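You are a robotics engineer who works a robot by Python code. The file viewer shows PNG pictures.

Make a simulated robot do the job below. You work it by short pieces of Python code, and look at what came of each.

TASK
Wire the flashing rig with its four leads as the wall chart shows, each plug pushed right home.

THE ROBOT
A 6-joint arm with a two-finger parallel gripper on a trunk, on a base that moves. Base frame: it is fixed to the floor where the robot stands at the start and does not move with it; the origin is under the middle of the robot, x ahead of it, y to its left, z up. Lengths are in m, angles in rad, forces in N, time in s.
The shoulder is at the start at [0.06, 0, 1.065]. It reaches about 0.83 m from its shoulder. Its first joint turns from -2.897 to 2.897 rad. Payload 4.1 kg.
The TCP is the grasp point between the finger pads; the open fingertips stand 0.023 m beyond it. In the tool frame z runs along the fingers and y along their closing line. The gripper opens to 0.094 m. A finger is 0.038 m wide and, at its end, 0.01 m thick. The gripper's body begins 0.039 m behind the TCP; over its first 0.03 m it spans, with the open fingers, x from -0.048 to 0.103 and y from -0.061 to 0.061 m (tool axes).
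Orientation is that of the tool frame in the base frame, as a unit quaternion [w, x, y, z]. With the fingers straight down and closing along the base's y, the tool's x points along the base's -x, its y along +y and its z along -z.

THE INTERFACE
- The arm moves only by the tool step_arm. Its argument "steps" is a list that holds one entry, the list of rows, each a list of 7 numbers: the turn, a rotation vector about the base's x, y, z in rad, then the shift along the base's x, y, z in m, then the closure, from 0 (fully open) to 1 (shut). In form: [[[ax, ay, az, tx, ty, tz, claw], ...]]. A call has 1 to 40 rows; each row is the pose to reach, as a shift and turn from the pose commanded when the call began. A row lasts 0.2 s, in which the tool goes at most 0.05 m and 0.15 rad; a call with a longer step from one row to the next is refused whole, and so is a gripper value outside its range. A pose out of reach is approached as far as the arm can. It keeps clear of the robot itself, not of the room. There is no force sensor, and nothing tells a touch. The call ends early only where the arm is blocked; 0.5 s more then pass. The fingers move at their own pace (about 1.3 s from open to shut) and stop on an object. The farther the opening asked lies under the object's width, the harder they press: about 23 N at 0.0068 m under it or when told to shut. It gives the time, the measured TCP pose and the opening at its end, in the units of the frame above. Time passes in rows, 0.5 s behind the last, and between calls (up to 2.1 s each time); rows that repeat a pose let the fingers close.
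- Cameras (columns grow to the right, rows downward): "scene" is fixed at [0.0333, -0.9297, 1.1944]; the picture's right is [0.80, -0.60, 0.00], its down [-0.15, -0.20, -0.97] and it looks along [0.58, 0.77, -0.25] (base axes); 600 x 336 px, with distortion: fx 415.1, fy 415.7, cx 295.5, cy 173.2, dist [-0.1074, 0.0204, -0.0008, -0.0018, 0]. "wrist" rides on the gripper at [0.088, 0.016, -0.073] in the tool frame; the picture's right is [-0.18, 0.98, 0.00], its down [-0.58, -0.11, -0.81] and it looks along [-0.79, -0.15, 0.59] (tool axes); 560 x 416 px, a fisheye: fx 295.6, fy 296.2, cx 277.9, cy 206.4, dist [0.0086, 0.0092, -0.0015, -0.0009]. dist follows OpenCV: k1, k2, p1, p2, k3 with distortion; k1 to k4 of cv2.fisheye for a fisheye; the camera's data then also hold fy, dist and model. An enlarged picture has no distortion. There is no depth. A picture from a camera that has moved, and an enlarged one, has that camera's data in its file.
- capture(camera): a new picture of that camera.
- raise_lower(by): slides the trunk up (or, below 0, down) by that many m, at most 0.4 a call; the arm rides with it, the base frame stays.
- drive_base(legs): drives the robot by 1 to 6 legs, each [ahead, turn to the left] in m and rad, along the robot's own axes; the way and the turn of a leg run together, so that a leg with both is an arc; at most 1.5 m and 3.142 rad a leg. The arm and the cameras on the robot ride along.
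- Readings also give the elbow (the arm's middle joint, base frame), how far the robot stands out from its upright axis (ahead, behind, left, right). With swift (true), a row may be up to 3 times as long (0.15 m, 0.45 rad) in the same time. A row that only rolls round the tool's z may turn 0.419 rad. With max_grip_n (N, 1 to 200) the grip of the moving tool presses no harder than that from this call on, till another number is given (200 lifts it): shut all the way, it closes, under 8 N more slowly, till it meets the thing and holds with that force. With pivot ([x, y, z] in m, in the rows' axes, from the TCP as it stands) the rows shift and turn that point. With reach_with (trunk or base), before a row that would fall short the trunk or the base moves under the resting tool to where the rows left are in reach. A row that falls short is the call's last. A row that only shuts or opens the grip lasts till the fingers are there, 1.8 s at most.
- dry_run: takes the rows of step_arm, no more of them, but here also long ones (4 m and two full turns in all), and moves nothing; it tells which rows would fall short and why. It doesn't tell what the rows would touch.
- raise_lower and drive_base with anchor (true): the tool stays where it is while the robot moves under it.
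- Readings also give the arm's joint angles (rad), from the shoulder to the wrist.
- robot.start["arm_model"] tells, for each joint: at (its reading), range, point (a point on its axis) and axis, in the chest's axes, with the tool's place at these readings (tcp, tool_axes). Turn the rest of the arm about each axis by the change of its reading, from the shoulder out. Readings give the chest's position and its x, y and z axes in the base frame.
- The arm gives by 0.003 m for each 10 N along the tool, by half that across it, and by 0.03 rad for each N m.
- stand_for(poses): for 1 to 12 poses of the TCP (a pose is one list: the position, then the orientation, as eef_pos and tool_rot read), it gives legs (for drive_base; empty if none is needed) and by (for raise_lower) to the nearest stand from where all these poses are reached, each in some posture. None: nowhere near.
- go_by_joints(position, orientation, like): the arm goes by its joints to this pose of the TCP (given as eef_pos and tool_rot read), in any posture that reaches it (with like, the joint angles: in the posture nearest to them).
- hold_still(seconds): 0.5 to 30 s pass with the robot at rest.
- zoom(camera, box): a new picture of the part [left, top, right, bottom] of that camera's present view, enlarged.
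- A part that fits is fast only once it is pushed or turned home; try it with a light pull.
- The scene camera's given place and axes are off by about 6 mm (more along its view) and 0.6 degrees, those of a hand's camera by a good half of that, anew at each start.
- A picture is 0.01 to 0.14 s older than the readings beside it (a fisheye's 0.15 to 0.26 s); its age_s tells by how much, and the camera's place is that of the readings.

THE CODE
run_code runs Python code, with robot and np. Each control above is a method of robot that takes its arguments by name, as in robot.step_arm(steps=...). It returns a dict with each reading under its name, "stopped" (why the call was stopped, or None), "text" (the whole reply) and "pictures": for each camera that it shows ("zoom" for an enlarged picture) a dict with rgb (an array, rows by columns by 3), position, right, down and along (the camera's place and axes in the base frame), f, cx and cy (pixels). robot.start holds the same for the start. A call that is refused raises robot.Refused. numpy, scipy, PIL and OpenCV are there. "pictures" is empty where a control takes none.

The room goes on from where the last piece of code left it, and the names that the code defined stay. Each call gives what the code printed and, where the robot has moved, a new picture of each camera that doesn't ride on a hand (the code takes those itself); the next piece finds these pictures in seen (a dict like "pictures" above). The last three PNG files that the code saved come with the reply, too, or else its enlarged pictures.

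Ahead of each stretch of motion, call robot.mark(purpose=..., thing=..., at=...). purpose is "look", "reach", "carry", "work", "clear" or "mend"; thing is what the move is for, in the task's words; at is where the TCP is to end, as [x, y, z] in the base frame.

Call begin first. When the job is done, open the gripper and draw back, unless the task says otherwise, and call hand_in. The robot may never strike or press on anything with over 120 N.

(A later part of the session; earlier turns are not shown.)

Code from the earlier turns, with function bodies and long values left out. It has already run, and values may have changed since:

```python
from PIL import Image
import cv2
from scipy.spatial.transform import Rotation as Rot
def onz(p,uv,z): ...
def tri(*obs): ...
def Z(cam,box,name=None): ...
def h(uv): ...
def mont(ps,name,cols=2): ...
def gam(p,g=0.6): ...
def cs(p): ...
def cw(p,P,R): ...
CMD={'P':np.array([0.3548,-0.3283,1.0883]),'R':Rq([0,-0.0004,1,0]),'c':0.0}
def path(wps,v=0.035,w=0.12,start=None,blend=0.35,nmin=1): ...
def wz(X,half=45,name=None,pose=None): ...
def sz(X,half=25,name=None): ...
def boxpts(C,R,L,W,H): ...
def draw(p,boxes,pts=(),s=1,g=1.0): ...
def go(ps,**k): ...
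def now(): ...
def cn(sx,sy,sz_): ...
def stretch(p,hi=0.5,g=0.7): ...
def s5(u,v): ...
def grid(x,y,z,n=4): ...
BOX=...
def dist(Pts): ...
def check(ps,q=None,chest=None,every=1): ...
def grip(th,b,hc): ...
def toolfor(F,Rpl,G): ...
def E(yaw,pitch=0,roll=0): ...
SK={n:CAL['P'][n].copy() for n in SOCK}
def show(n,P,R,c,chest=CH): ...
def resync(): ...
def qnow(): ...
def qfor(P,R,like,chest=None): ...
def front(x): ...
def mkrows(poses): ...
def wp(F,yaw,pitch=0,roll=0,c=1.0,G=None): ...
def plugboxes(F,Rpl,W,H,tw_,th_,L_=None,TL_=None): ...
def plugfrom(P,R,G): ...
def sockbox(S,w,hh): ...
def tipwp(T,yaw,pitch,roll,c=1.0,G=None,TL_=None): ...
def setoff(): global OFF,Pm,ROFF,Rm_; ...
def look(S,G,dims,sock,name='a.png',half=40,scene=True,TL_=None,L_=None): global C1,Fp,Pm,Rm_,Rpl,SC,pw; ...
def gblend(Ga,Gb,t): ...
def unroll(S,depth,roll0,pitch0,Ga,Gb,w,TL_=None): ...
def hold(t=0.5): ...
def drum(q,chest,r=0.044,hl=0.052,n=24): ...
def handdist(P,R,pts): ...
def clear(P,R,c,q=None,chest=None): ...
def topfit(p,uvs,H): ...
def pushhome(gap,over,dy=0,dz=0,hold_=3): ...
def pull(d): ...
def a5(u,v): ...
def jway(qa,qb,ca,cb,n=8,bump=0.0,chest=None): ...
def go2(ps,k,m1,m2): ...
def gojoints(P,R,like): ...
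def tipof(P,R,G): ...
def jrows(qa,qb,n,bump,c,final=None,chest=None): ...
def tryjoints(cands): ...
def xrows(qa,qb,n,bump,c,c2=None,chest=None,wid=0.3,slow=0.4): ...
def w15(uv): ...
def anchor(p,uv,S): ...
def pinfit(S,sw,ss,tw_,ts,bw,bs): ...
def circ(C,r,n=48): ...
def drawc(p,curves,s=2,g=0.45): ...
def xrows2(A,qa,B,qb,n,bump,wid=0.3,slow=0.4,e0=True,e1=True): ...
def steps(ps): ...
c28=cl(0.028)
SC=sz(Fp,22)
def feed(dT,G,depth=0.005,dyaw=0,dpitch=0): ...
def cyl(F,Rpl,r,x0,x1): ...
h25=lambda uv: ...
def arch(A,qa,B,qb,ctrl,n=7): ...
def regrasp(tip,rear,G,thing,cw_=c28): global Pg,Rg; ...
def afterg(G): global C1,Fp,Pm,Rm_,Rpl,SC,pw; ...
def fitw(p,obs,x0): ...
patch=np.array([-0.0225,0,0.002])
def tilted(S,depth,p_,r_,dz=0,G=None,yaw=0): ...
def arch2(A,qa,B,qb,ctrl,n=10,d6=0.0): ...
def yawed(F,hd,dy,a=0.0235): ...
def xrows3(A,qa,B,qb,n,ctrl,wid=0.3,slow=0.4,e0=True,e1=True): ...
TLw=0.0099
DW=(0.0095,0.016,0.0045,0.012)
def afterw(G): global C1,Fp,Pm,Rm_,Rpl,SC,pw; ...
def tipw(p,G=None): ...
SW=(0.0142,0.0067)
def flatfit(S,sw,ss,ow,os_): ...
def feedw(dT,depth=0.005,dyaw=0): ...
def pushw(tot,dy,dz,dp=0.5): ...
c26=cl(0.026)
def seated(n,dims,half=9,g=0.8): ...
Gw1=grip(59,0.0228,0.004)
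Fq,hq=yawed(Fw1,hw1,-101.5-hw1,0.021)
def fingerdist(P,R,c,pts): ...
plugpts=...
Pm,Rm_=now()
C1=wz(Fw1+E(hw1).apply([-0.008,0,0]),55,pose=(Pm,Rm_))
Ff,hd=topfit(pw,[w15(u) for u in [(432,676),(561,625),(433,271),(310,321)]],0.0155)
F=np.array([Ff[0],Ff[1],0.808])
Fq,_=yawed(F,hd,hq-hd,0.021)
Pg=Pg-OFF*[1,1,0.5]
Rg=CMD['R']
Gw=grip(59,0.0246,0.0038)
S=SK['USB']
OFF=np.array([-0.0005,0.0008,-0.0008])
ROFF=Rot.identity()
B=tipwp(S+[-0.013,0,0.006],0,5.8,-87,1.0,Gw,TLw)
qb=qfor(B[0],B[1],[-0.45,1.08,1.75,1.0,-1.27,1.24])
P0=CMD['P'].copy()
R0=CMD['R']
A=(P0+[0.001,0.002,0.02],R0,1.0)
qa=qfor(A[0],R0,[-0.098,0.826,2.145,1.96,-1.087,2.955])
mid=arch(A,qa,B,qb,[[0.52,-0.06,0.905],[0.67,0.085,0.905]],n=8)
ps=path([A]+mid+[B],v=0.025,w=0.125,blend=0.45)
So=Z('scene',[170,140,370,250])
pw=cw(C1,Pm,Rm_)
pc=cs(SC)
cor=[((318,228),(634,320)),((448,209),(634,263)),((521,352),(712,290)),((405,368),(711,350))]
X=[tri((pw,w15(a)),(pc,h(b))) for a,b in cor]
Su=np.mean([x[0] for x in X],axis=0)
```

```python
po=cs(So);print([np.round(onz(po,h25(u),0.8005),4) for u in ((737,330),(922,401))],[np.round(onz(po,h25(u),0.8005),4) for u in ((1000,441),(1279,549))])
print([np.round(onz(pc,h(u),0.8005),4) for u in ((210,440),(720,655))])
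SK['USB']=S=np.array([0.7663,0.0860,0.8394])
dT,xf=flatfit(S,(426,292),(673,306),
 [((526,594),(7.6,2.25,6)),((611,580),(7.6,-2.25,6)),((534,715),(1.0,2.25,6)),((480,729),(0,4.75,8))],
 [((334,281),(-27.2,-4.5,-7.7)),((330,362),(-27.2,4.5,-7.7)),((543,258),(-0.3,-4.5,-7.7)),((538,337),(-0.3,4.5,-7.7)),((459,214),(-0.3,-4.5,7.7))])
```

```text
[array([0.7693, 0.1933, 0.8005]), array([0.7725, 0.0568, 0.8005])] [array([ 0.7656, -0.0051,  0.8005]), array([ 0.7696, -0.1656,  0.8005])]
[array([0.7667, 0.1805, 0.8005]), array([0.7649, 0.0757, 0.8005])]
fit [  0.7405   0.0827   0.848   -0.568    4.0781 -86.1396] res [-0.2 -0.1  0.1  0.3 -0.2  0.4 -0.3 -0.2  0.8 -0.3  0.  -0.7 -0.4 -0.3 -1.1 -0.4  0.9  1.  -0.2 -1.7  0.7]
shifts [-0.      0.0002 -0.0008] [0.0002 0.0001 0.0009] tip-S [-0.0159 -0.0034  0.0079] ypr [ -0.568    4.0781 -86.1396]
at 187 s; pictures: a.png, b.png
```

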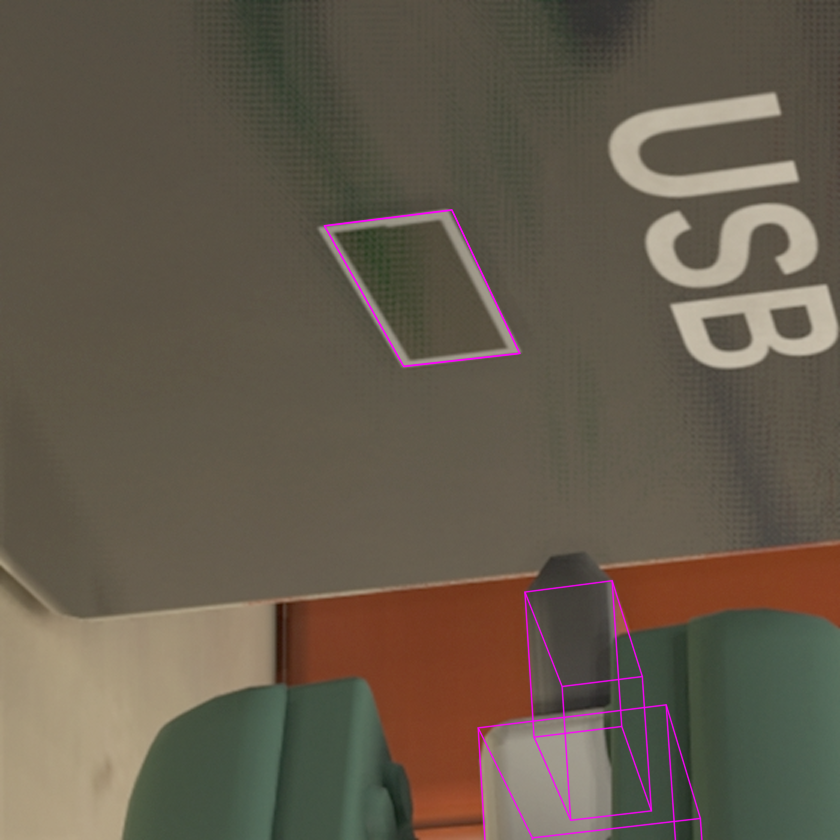

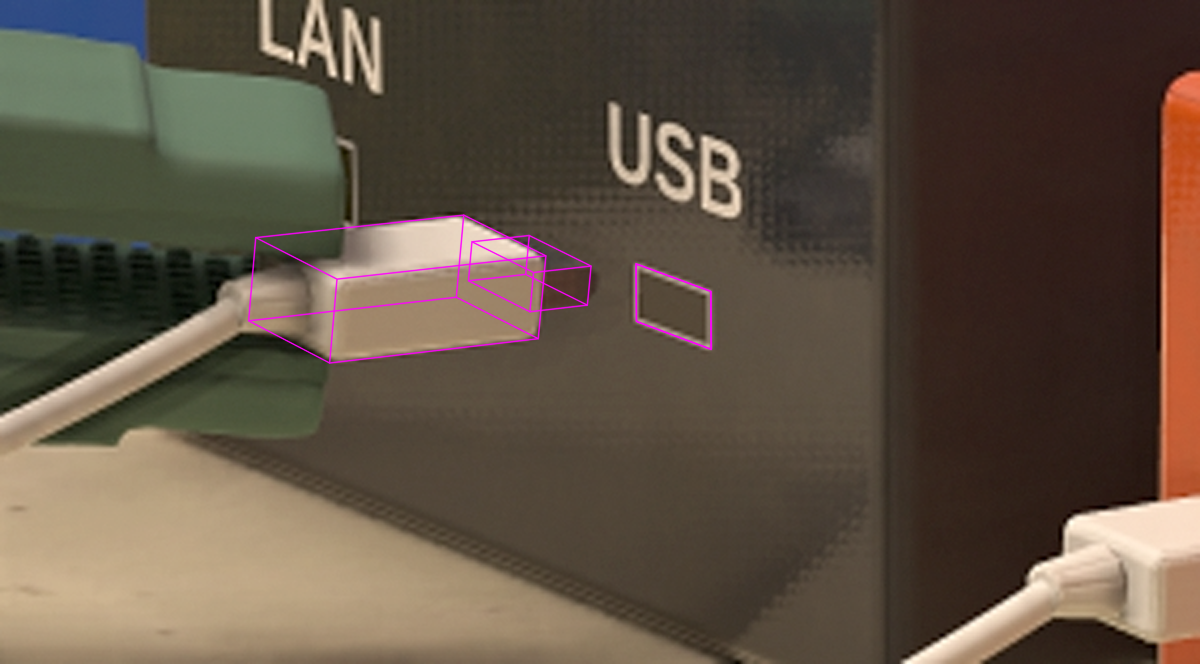

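```python
BOX['computer']=(0.766,0.888,0.046,0.193,0.894)
setoff()
ps=feedw(dT-[0,0.0003,-0.0001],0.005,0.3)
cs_=[clear(p[0]+OFF,ROFF*p[1],0.9)[0] for p in ps];print(cs_);assert min(c[0] for c in cs_)>1.5
robot.mark(purpose='carry',thing='second white plug into computer USB',at=[float(v) for v in ps[-1][0]])
go(ps)
Sh=Z('scene',[215,170,285,209]);Image.fromarray(draw(cs(Sh),[],s=2,g=0.6)).save('c.png')
look(S,Gw,DW,SW,TL_=TLw)
```

```text
[(9.6, 'rail', 'table'), (7.0, 'rail', 'table'), (3.6, 'rail', 'table'), (2.5, 'rail', 'table'), (2.5, 'rail', 'table'), (2.5, 'rail', 'table'), (2.4, 'rail', 'table'), (2.3, 'rail', 'table'), (2.3, 'rail', 'table')]
t 188.5 stopped None rows 9 cmd [0.7275 0.1096 0.8442] meas-cmd mm [-5.9 -0.1  0.6] rot mrad [  1.2  -0.8 -10.1] fk-cmd [-4.2 -1.1 -0.8] [  0.7  -1.3 -10.7] open 0.0091 q [-0.471, 1.114, 0.0, 1.693, 1.079, -1.29, 1.269] [-0.495, 0.095]
off [-0.0052 -0.0005  0.0003] tip-S [-0.     -0.0015 -0.0006] [ -0.2977   5.7335 -86.9487]
at 189 s; pictures: scene, c.png, a.png, b.png
```

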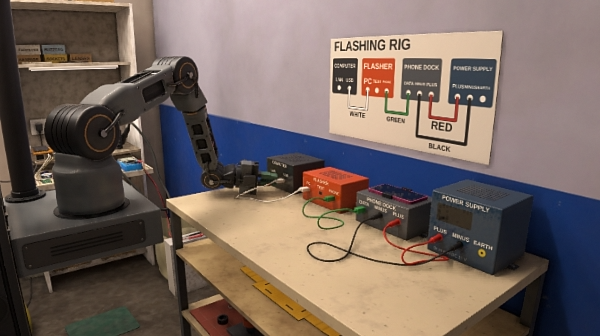

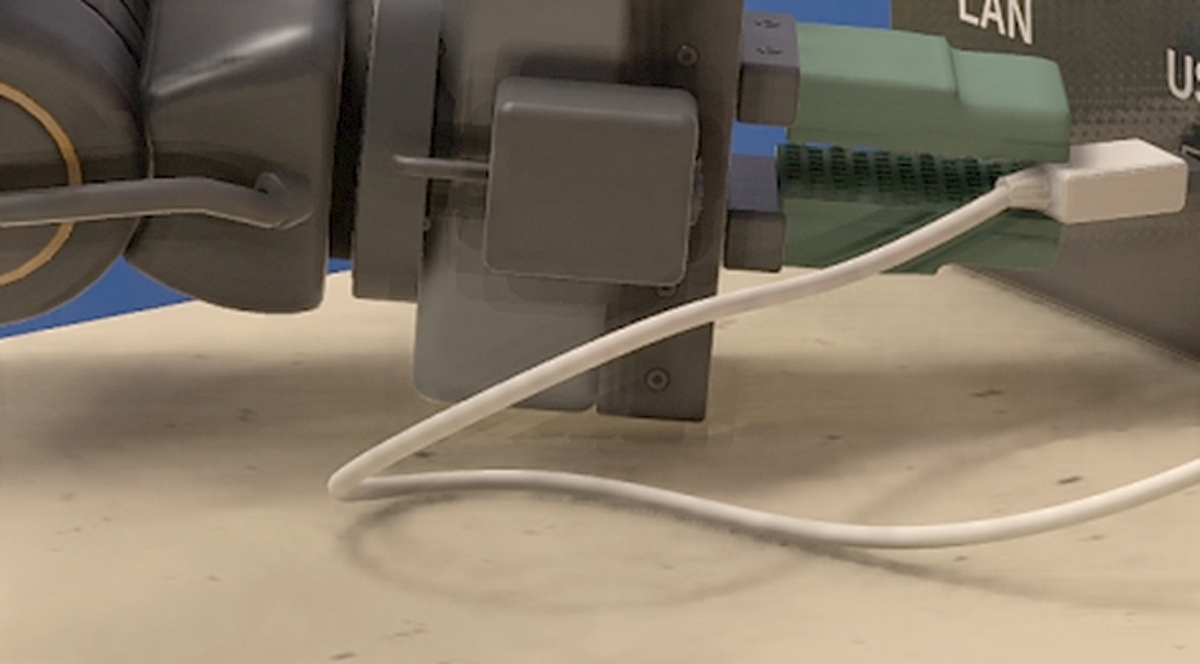

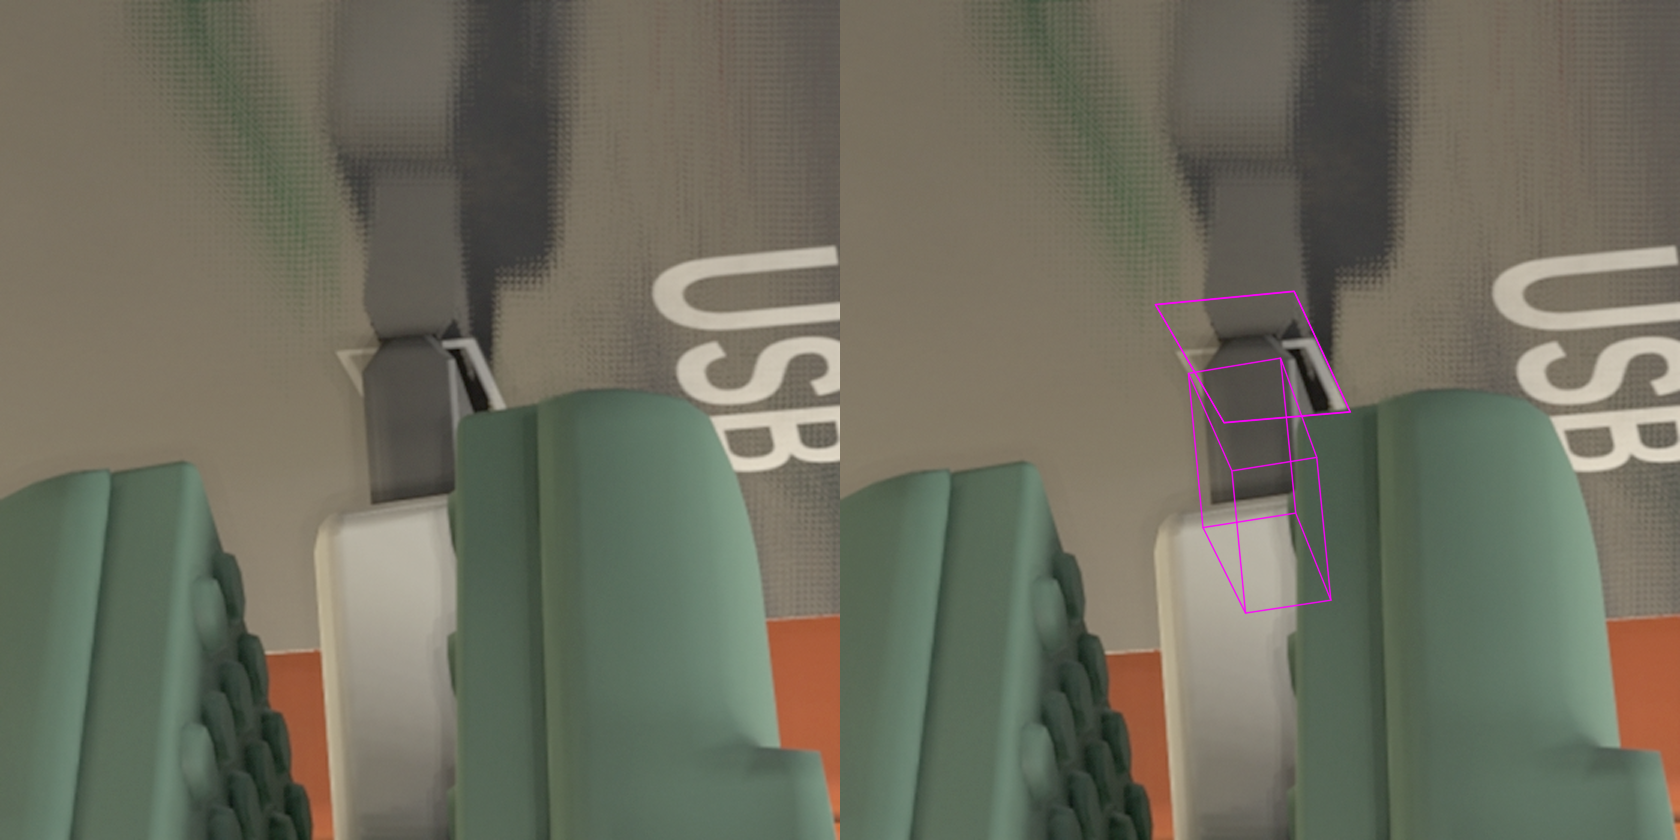

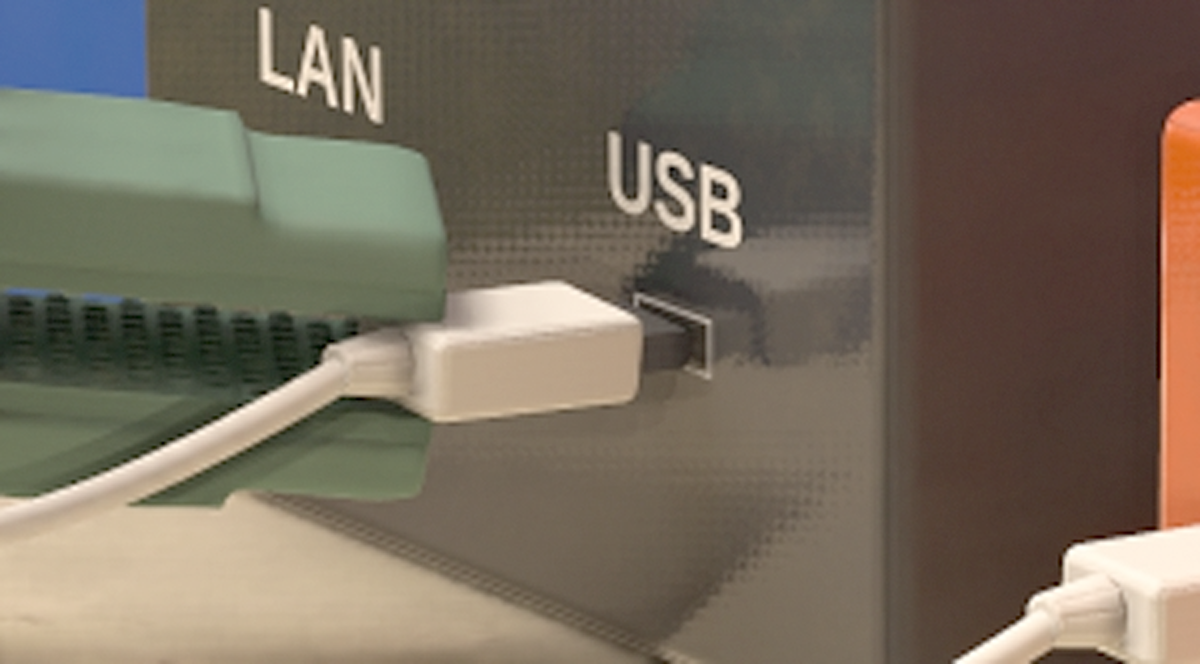

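```python
P0=CMD['P'].copy();R0=CMD['R']
ps=[(P0+d,R0,1.0) for d in np.array([[-0.003,0,0],[-0.006,-0.0002,0.0001],[-0.007,-0.0014,0.0003],[-0.0068,-0.0022,0.0003],[-0.0068,-0.0022,0.0003]])]
robot.mark(purpose='mend',thing='line the white plug up with computer USB',at=[float(v) for v in ps[-1][0]])
go(ps)
look(S,Gw,DW,SW,TL_=TLw)
```

```text
t 189.6 stopped None rows 5 cmd [0.7207 0.1074 0.8445] meas-cmd mm [0.1 0.5 1.7] rot mrad [-0.1 -3.6 -1.2] fk-cmd [ 0.9  0.  -0.2] [ 0.2 -2.8  1.4] open 0.0091 q [-0.468, 1.107, 0.0, 1.71, 1.061, -1.292, 1.281] [-0.495, 0.095]
off [0.0002 0.0004 0.0011] tip-S [-0.0011 -0.0023  0.0005] [  0.3314   5.6235 -86.9949]
at 190 s; pictures: scene, a.png, b.png
```

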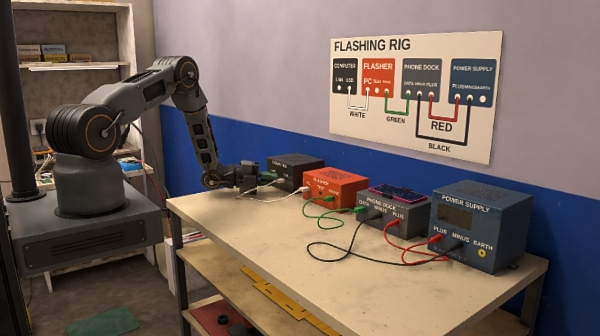

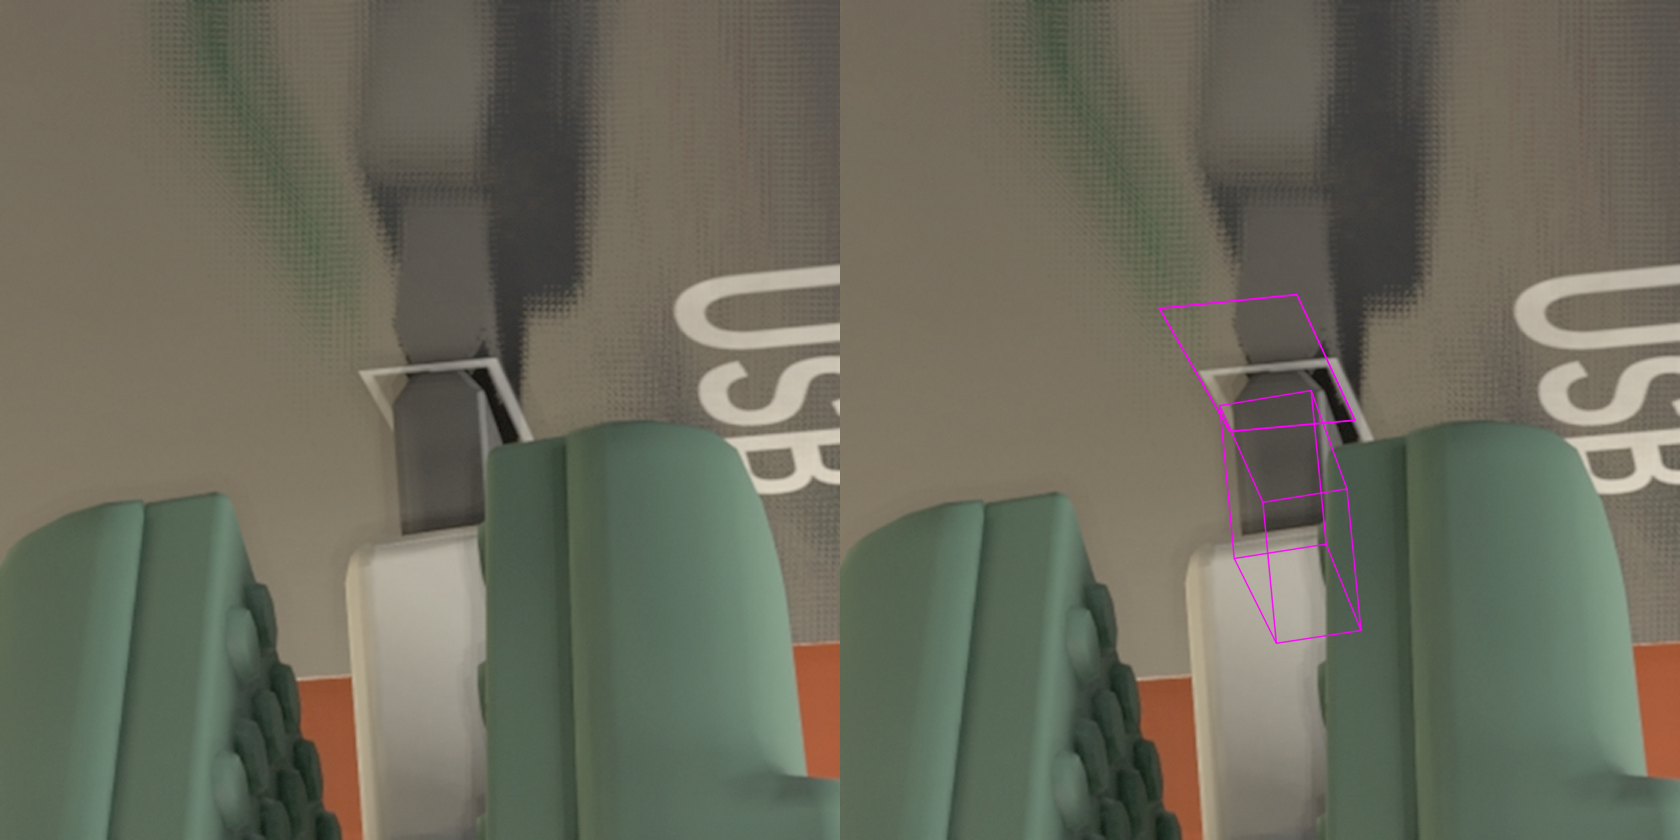

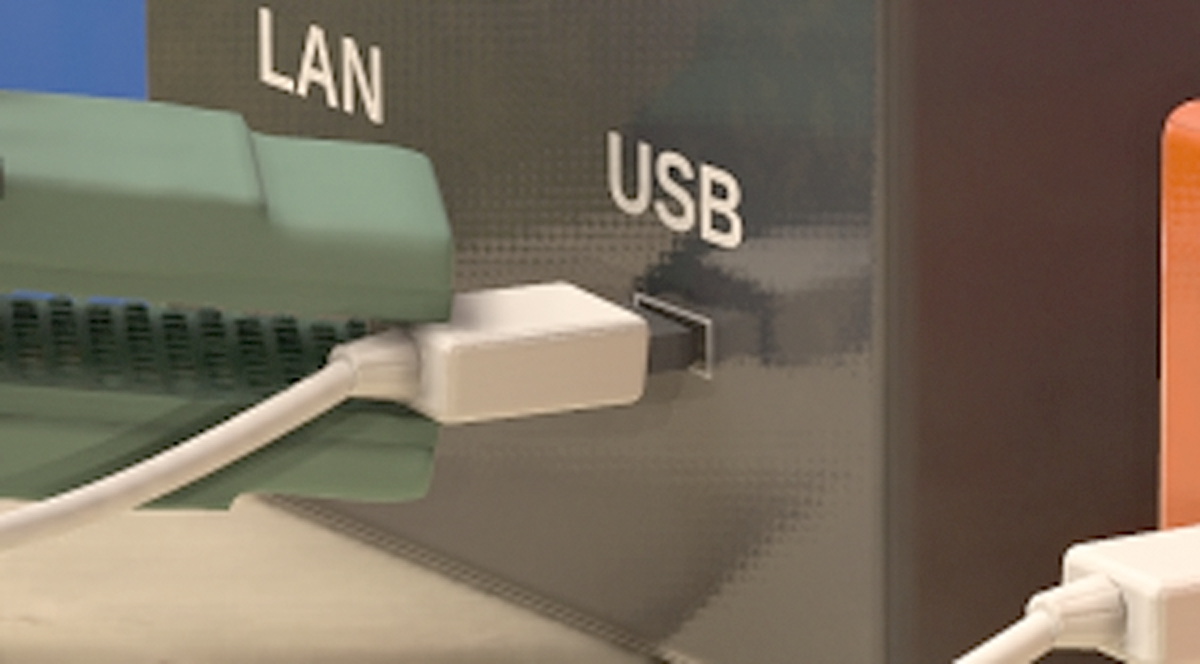

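```python
P0=CMD['P'].copy();R0=CMD['R'];F_,Rp_=plugfrom(P0,R0,Gw);C=F_+Rp_.apply(patch);setoff()
prof=[(0.0012,-0.0005,0.0002,0),(0.0035,-0.0006,0.0002,0),(0.006,-0.0005,0.0,0.1),(0.0085,-0.0003,-0.0003,0.25),(0.011,-0.0001,-0.0006,0.4),(0.0135,0.0001,-0.0007,0.4),(0.016,0.0002,-0.0007,0.4),(0.0178,0.0002,-0.0007,0.4),(0.0178,0.0002,-0.0007,0.4),(0.0178,0.0002,-0.0007,0.4)]
ps=[(C+E(0,dp).apply(P0-C)+[dx,dy,dz],E(0,dp)*R0,1.0) for dx,dy,dz,dp in prof]
print([[c for c in clear(p[0]+[0,0,0.0003],p[1],0.9) if c[2]=='table'][0] for p in ps[::3]])
robot.mark(purpose='work',thing='press white plug home in computer USB',at=[float(v) for v in P0+[0.0092,0,-0.0007]])
go(ps)
Sh=Z('scene',[215,170,285,209]);Image.fromarray(draw(cs(Sh),[],s=2,g=0.6)).save('c.png')
look(S,Gw,DW,SW,TL_=TLw)
```

```text
[(2.2, 'rail', 'table'), (1.8, 'rail', 'table'), (1.5, 'rail', 'table'), (1.5, 'rail', 'table')]
t 191.7 stopped None rows 10 cmd [0.7385 0.1076 0.8438] meas-cmd mm [-7.7  0.3 -0. ] rot mrad [ -8.8  -1.8 -13.1] fk-cmd [-5.7  0.3 -0.5] [ -7.5  -2.8 -13.8] open 0.0091 q [-0.461, 1.126, 0.0, 1.656, 1.08, -1.276, 1.237] [-0.495, 0.095]
off [-0.0068  0.0005  0.0003] tip-S [ 0.0093 -0.0026 -0.001 ] [ -0.5273   6.0596 -87.4537]
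at 192 s; pictures: scene, c.png, a.png, b.png
```

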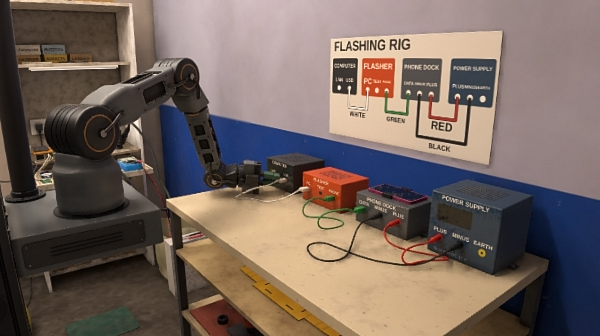

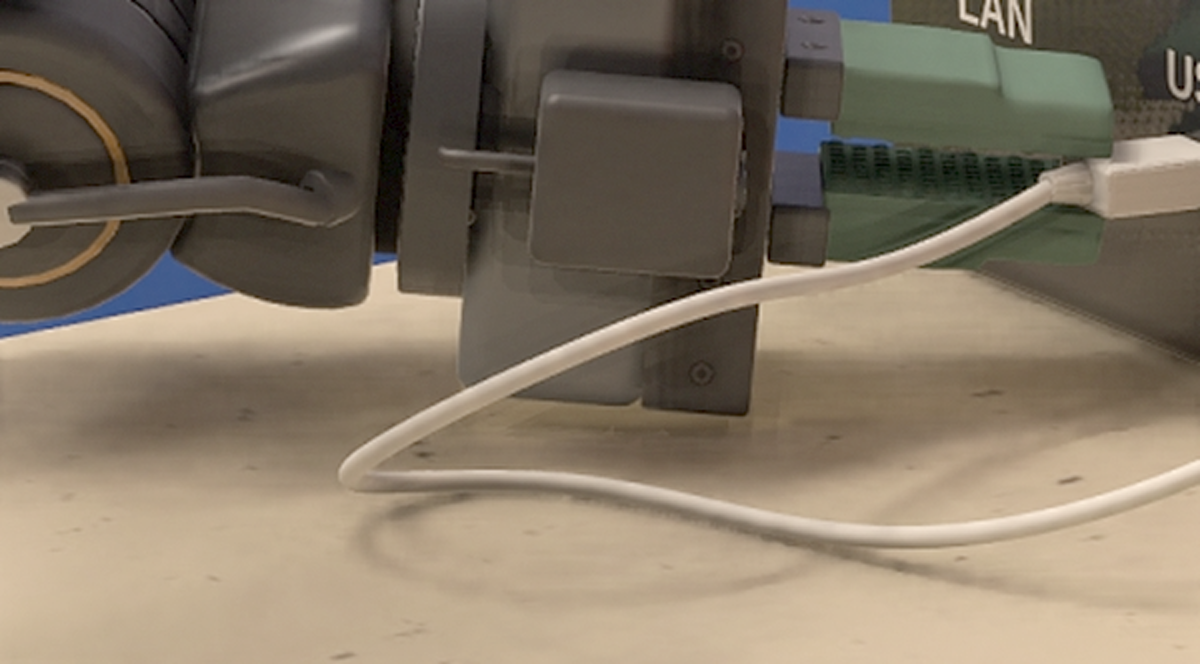

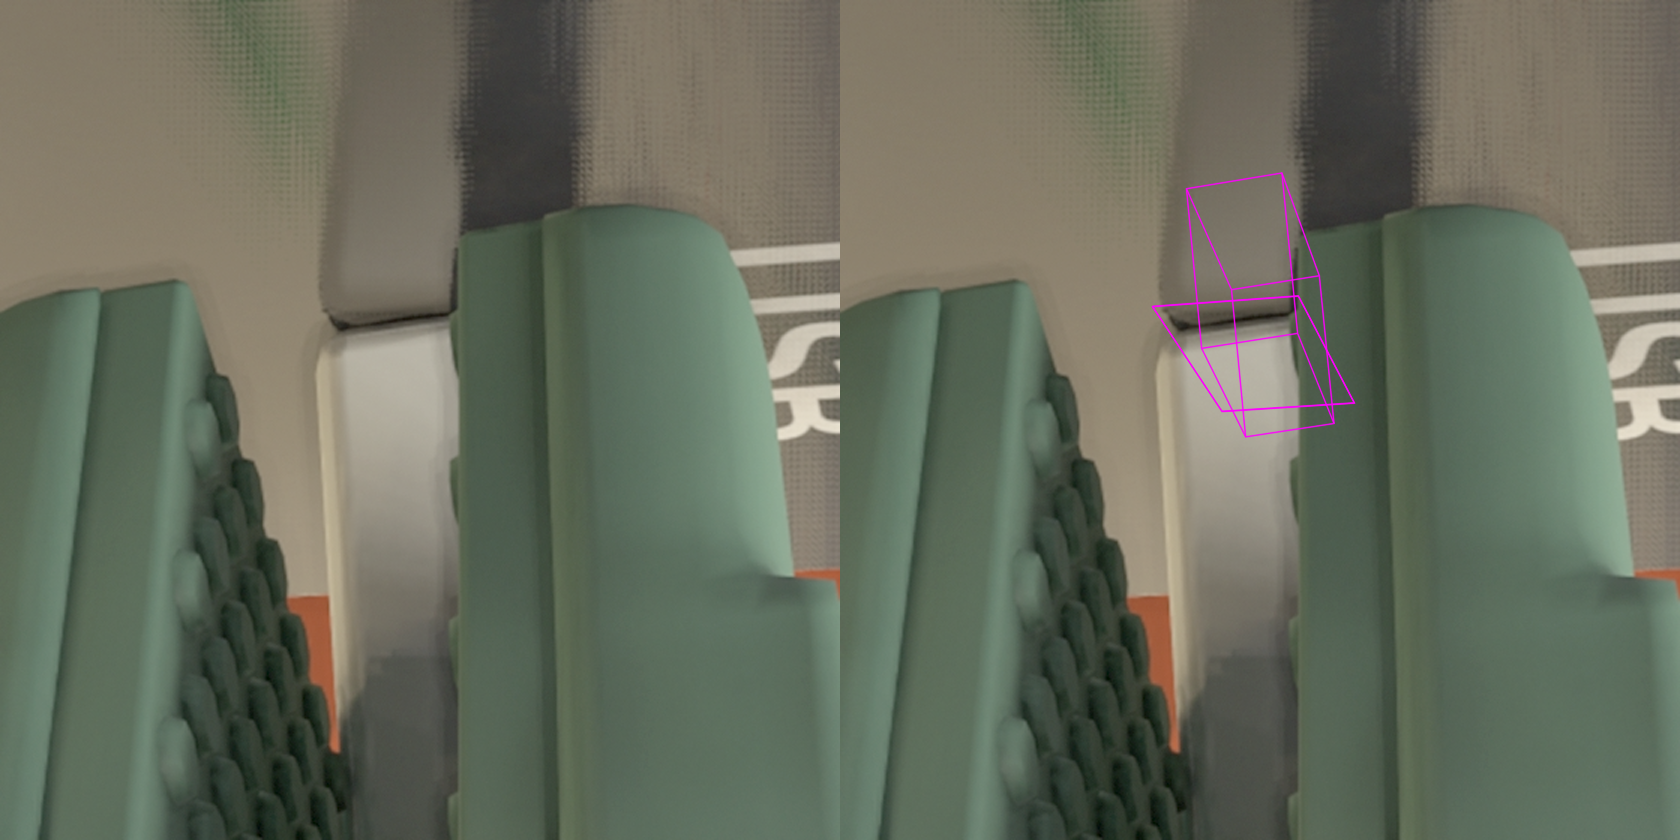

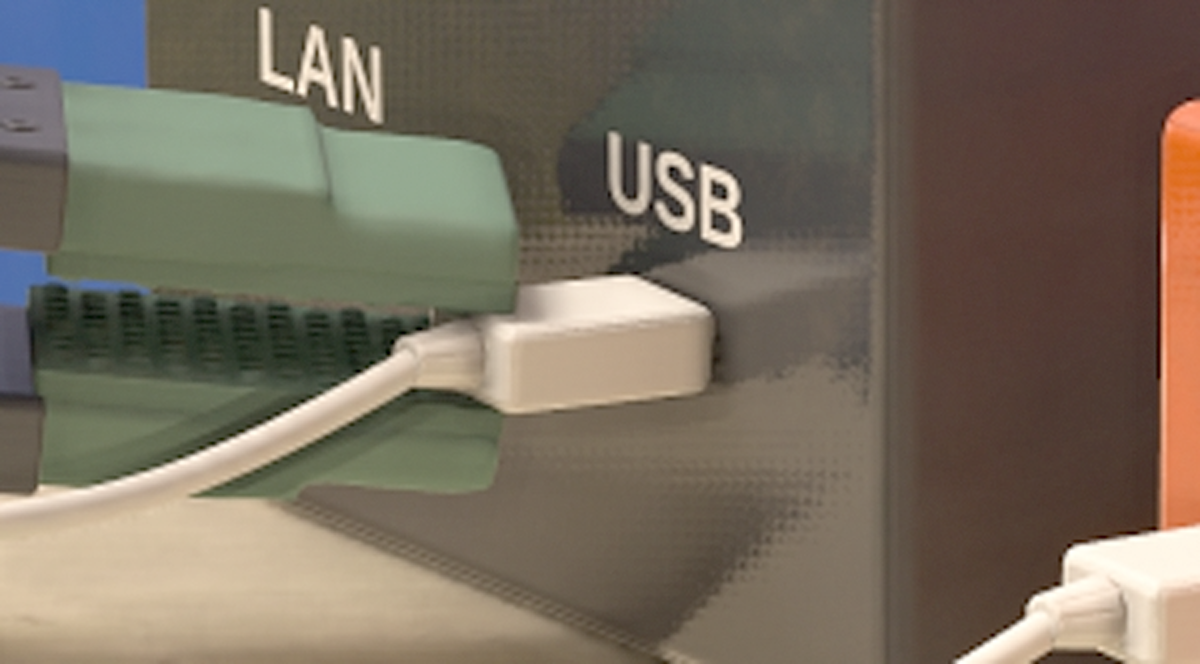

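```python
ps=[(P+[0,-0.0005*min(1,(i+1)/3),0],R,c) for i,(P,R,c) in enumerate(pull(0.0098))]
robot.mark(purpose='work',thing='light pull on white plug in computer USB',at=[float(v) for v in ps[-1][0]])
go(ps)
look(S,Gw,DW,SW,TL_=TLw,half=25)
```

```text
t 192.8 stopped None rows 5 cmd [0.7287 0.1071 0.8438] meas-cmd mm [1.7 0.3 0.1] rot mrad [-3.6 -4.3 -2. ] fk-cmd [1.7 0.1 0.3] [-3.4 -4.3 -0.1] open 0.0091 q [-0.459, 1.117, 0.0, 1.677, 1.061, -1.276, 1.255] [-0.495, 0.095]
off [0.0013 0.0004 0.0009] tip-S [ 0.0078 -0.0027 -0.0005] [  0.2377   5.9553 -87.199 ]
at 193 s; pictures: scene, a.png, b.png
```

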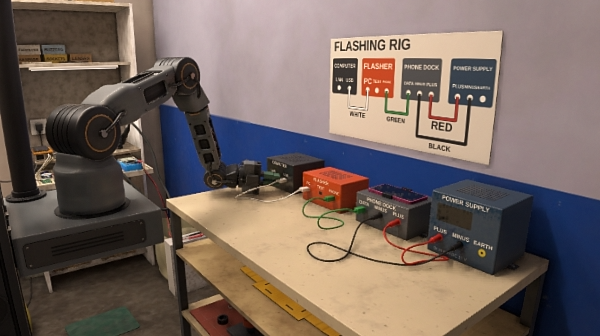

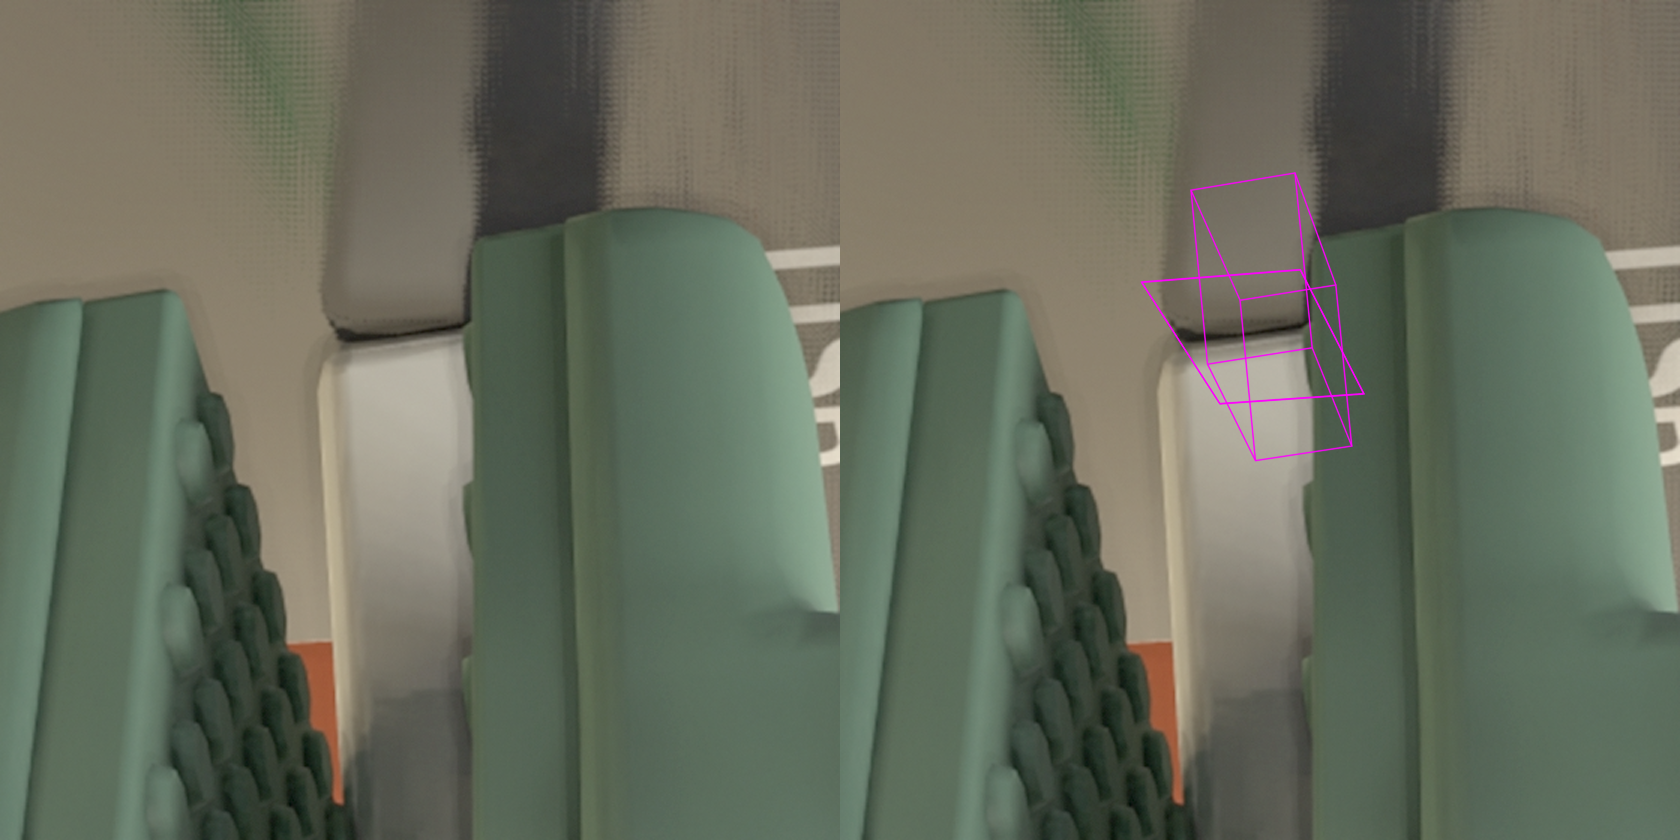

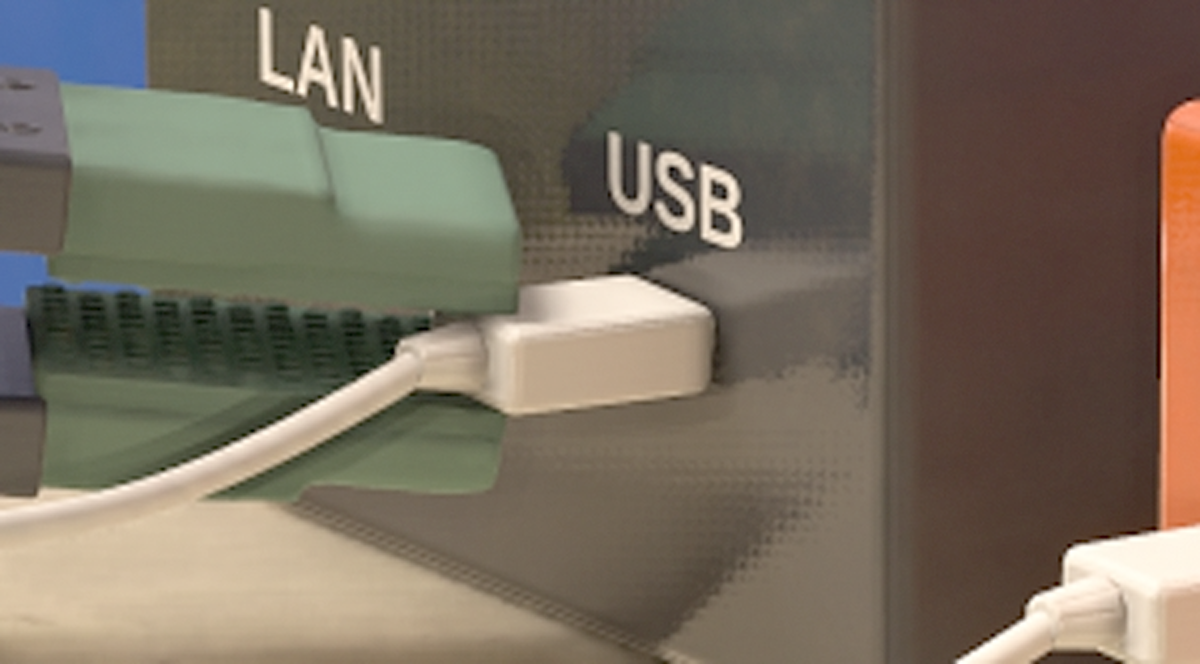

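```python
P0=CMD['P'].copy();R0=CMD['R']
A0=(P0+[-0.001,0.021,0.003],R0,c26);A=(P0+[-0.011,0.025,0.030],R0,c28);A2=(P0+[-0.04,0.025,0.07],R0,0.45);Eend=(np.array([0.62,0.125,0.97]),R0,0.0)
ps=[(P0,R0,c26)]+path([A0,A,A2,Eend],v=0.018,w=0.13,blend=0.4,start=(P0,R0,c26));ps.append(ps[-1])
Sx=np.array([0.7645,0.0833,0.8397]);pp=plugpts-SK['PC']+Sx
for p in ps[1:6]: print(np.round((p[0]-P0)*1e3,1),fingerdist(*p,pp))
check(ps,every=3)
robot.mark(purpose='clear',thing='white plug in computer USB',at=[float(v) for v in Eend[0]])
go(ps)
Sa=Z('scene',[255,150,385,222]);Sb=Z('scene',[350,185,510,274])
Image.fromarray(draw(cs(Sa),[],s=2.5,g=0.8)).save('a.png');Image.fromarray(draw(cs(Sb),[],s=2.5,g=0.8)).save('b.png')
Sc_=Z('scene',[325,25,510,170]);Image.fromarray(draw(cs(Sc_),[],s=2,g=1.0)).save('c.png')
```

```text
[-0.2  4.2  0.6] [6.6, 9.0]
[-1.  16.5  2.9] [6.9, 11.7]
[-5.5 22.8 15.1] [12.6, 25.8]
[-12.3  24.7  30.7] [18.5, 42.7]
[-21.8  25.   44.8] [25.6, 62.3]
0 [0.729 0.107 0.844] [-0.46  1.11  1.68  1.06 -1.27  1.26] dq 0.01   [(1.2, 'rail', 'table'), (3.9, 'body', 'table')]
3 [0.723 0.13  0.859] [-0.51  1.08  1.69  1.12 -1.27  1.22] dq 0.04   [(10.9, 'finger', 'computer'), (16.4, 'rail', 'table')]
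6 [0.697 0.132 0.902] [-0.55  0.92  1.84  1.16 -1.29  1.22] dq 0.05   [(42.3, 'finger', 'computer'), (59.9, 'rail', 'table')]
9 [0.66  0.129 0.938] [-0.59  0.77  2.01  1.19 -1.31  1.23] dq 0.06   [(80.9, 'finger', 'computer'), (88.8, 'finger', 'table')]
12 [0.623 0.125 0.967] [-0.64  0.64  2.16  1.23 -1.33  1.23] dq 0.04   [(107.4, 'finger', 'table'), (120.3, 'finger', 'computer')]
14 [0.62  0.125 0.97 ] [-0.64  0.63  2.17  1.24 -1.33  1.23] dq 0.00   [(109.1, 'finger', 'table'), (123.9, 'finger', 'computer')]
t 196.8 stopped None rows 15 cmd [0.62  0.125 0.97 ] meas-cmd mm [-0.7 -1.1  1.6] rot mrad [ 3.5  2.9 -2.9] fk-cmd [ 0.1 -1.6  0. ] [ 0.9  2.7 -5.8] open 0.0923 q [-0.637, 0.625, 0.0, 2.171, 1.243, -1.326, 1.23] [-0.495, 0.095]
at 197 s; pictures: scene, a.png, b.png, c.png
```

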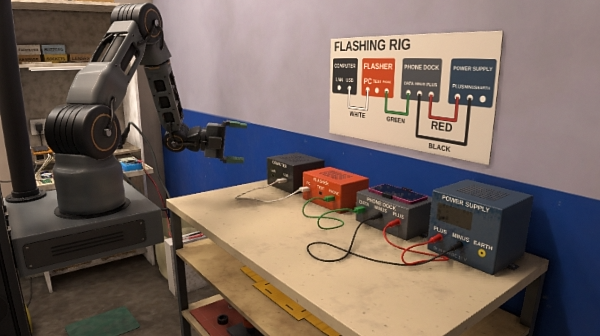

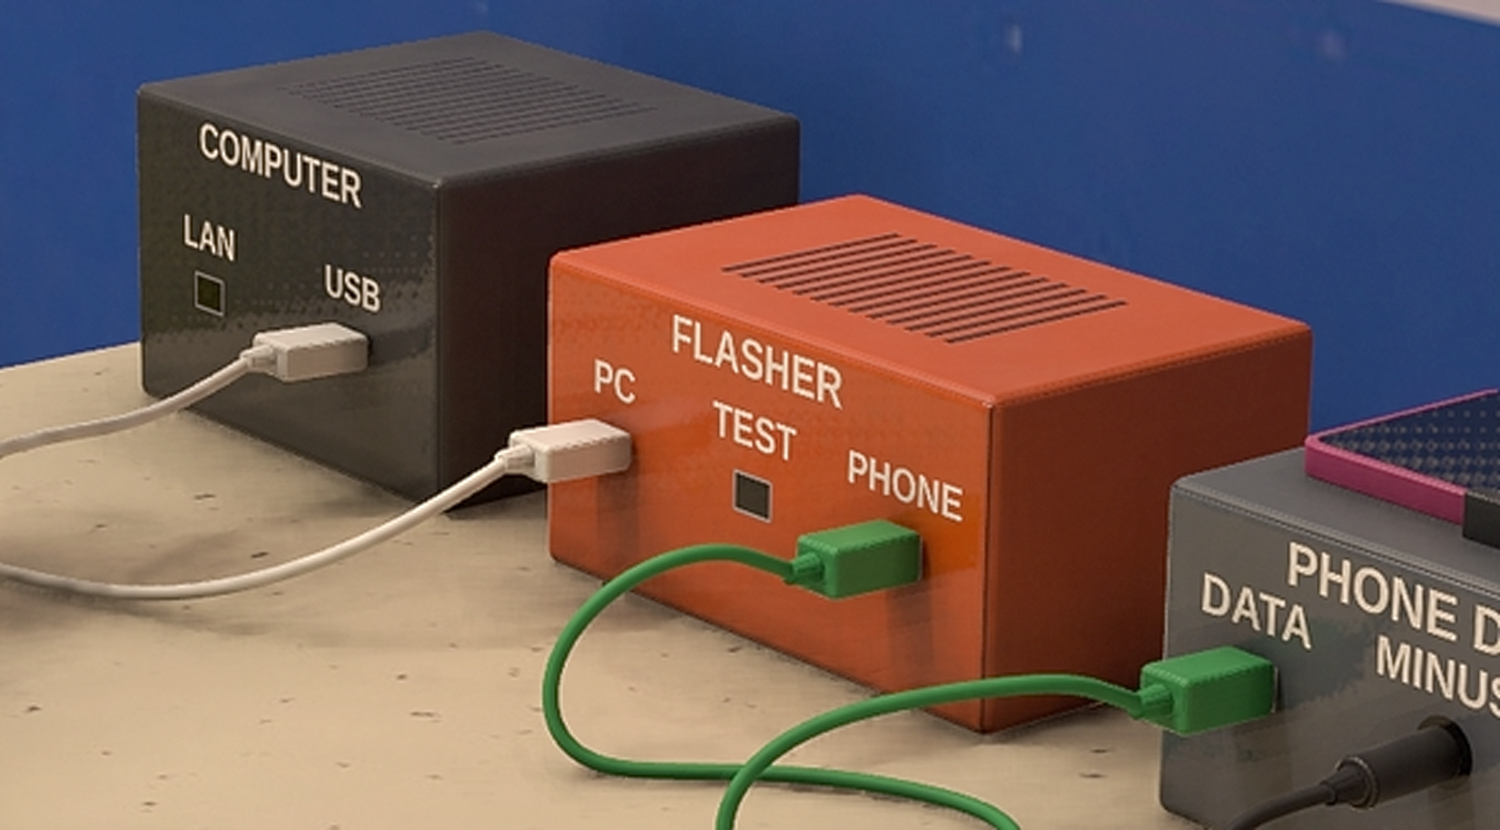

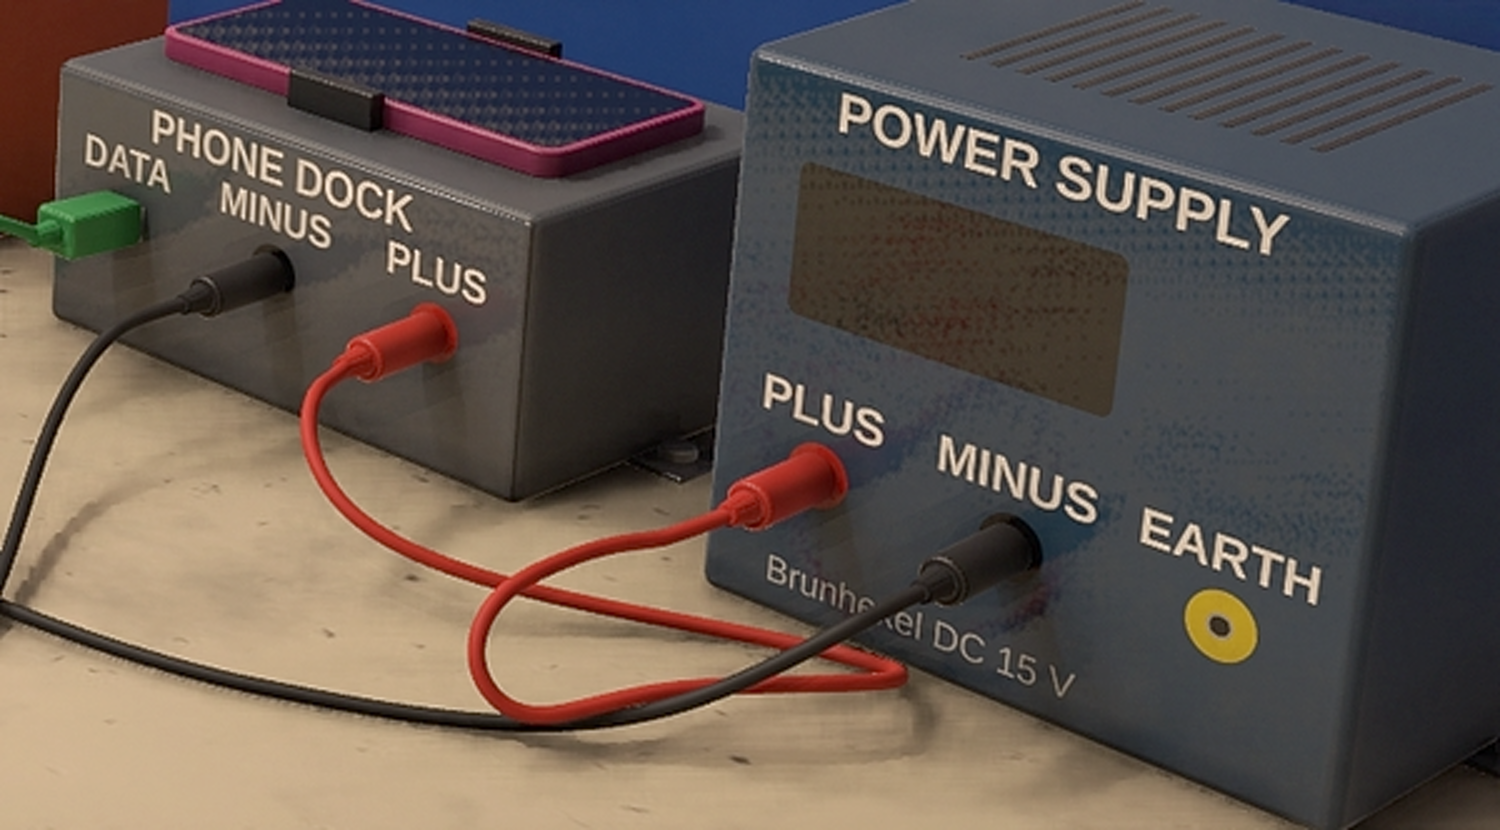

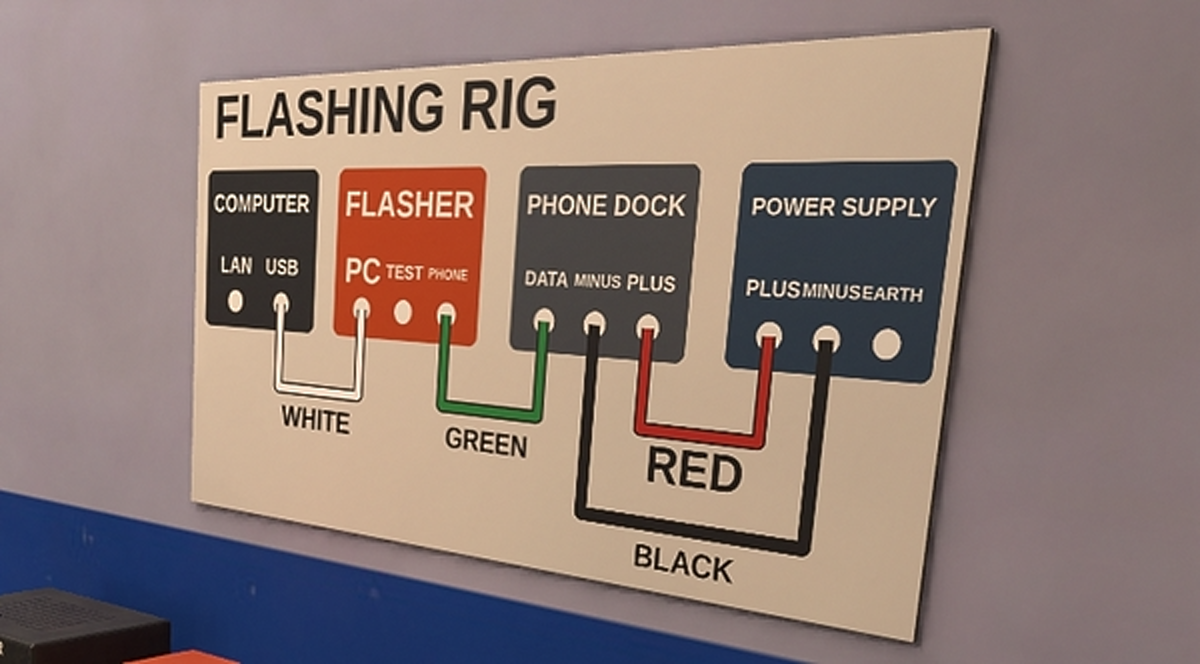

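```python
SK['USB']=np.array([0.7633,0.0826,0.8397])
def tile(n,dims,g):
    S_=SK[n];p=cs(sz(S_-[0.012,0,0],16))
    im=draw(p,[boxpts(S_,Rot.identity(),0,*dims)],s=2,g=g) if dims else drawc(p,[(circ(S_,0.006),(0,255,255))],2,g)
    return im[130:530,330:880]
mont([tile('USB',(0.016,0.0095),0.8),tile('PC',(0.016,0.0095),0.8),tile('PHONE',(0.014,0.012),0.8),tile('DATA',(0.014,0.012),0.7),tile('dM',None,0.5),tile('dP',None,0.8),tile('pP',None,0.8),tile('pM',None,0.5)],'a.png',cols=3)
Pm,Rm_=now()
pwf=robot.capture(camera='wrist')['pictures']['wrist'];Image.fromarray(cv2.resize(gam(pwf,0.7),None,fx=2,fy=2,interpolation=cv2.INTER_CUBIC)).save('b.png')
ims=[]
for n in ('USB','PC','PHONE','DATA'):
    try: ims.append(gam(wz(SK[n]-[0.01,0,0],25,pose=(Pm,Rm_)),0.7))
    except Exception as ex: print(n,ex)
mont(ims,'c.png')
```

```text
at 197 s; pictures: a.png, b.png, c.png
```

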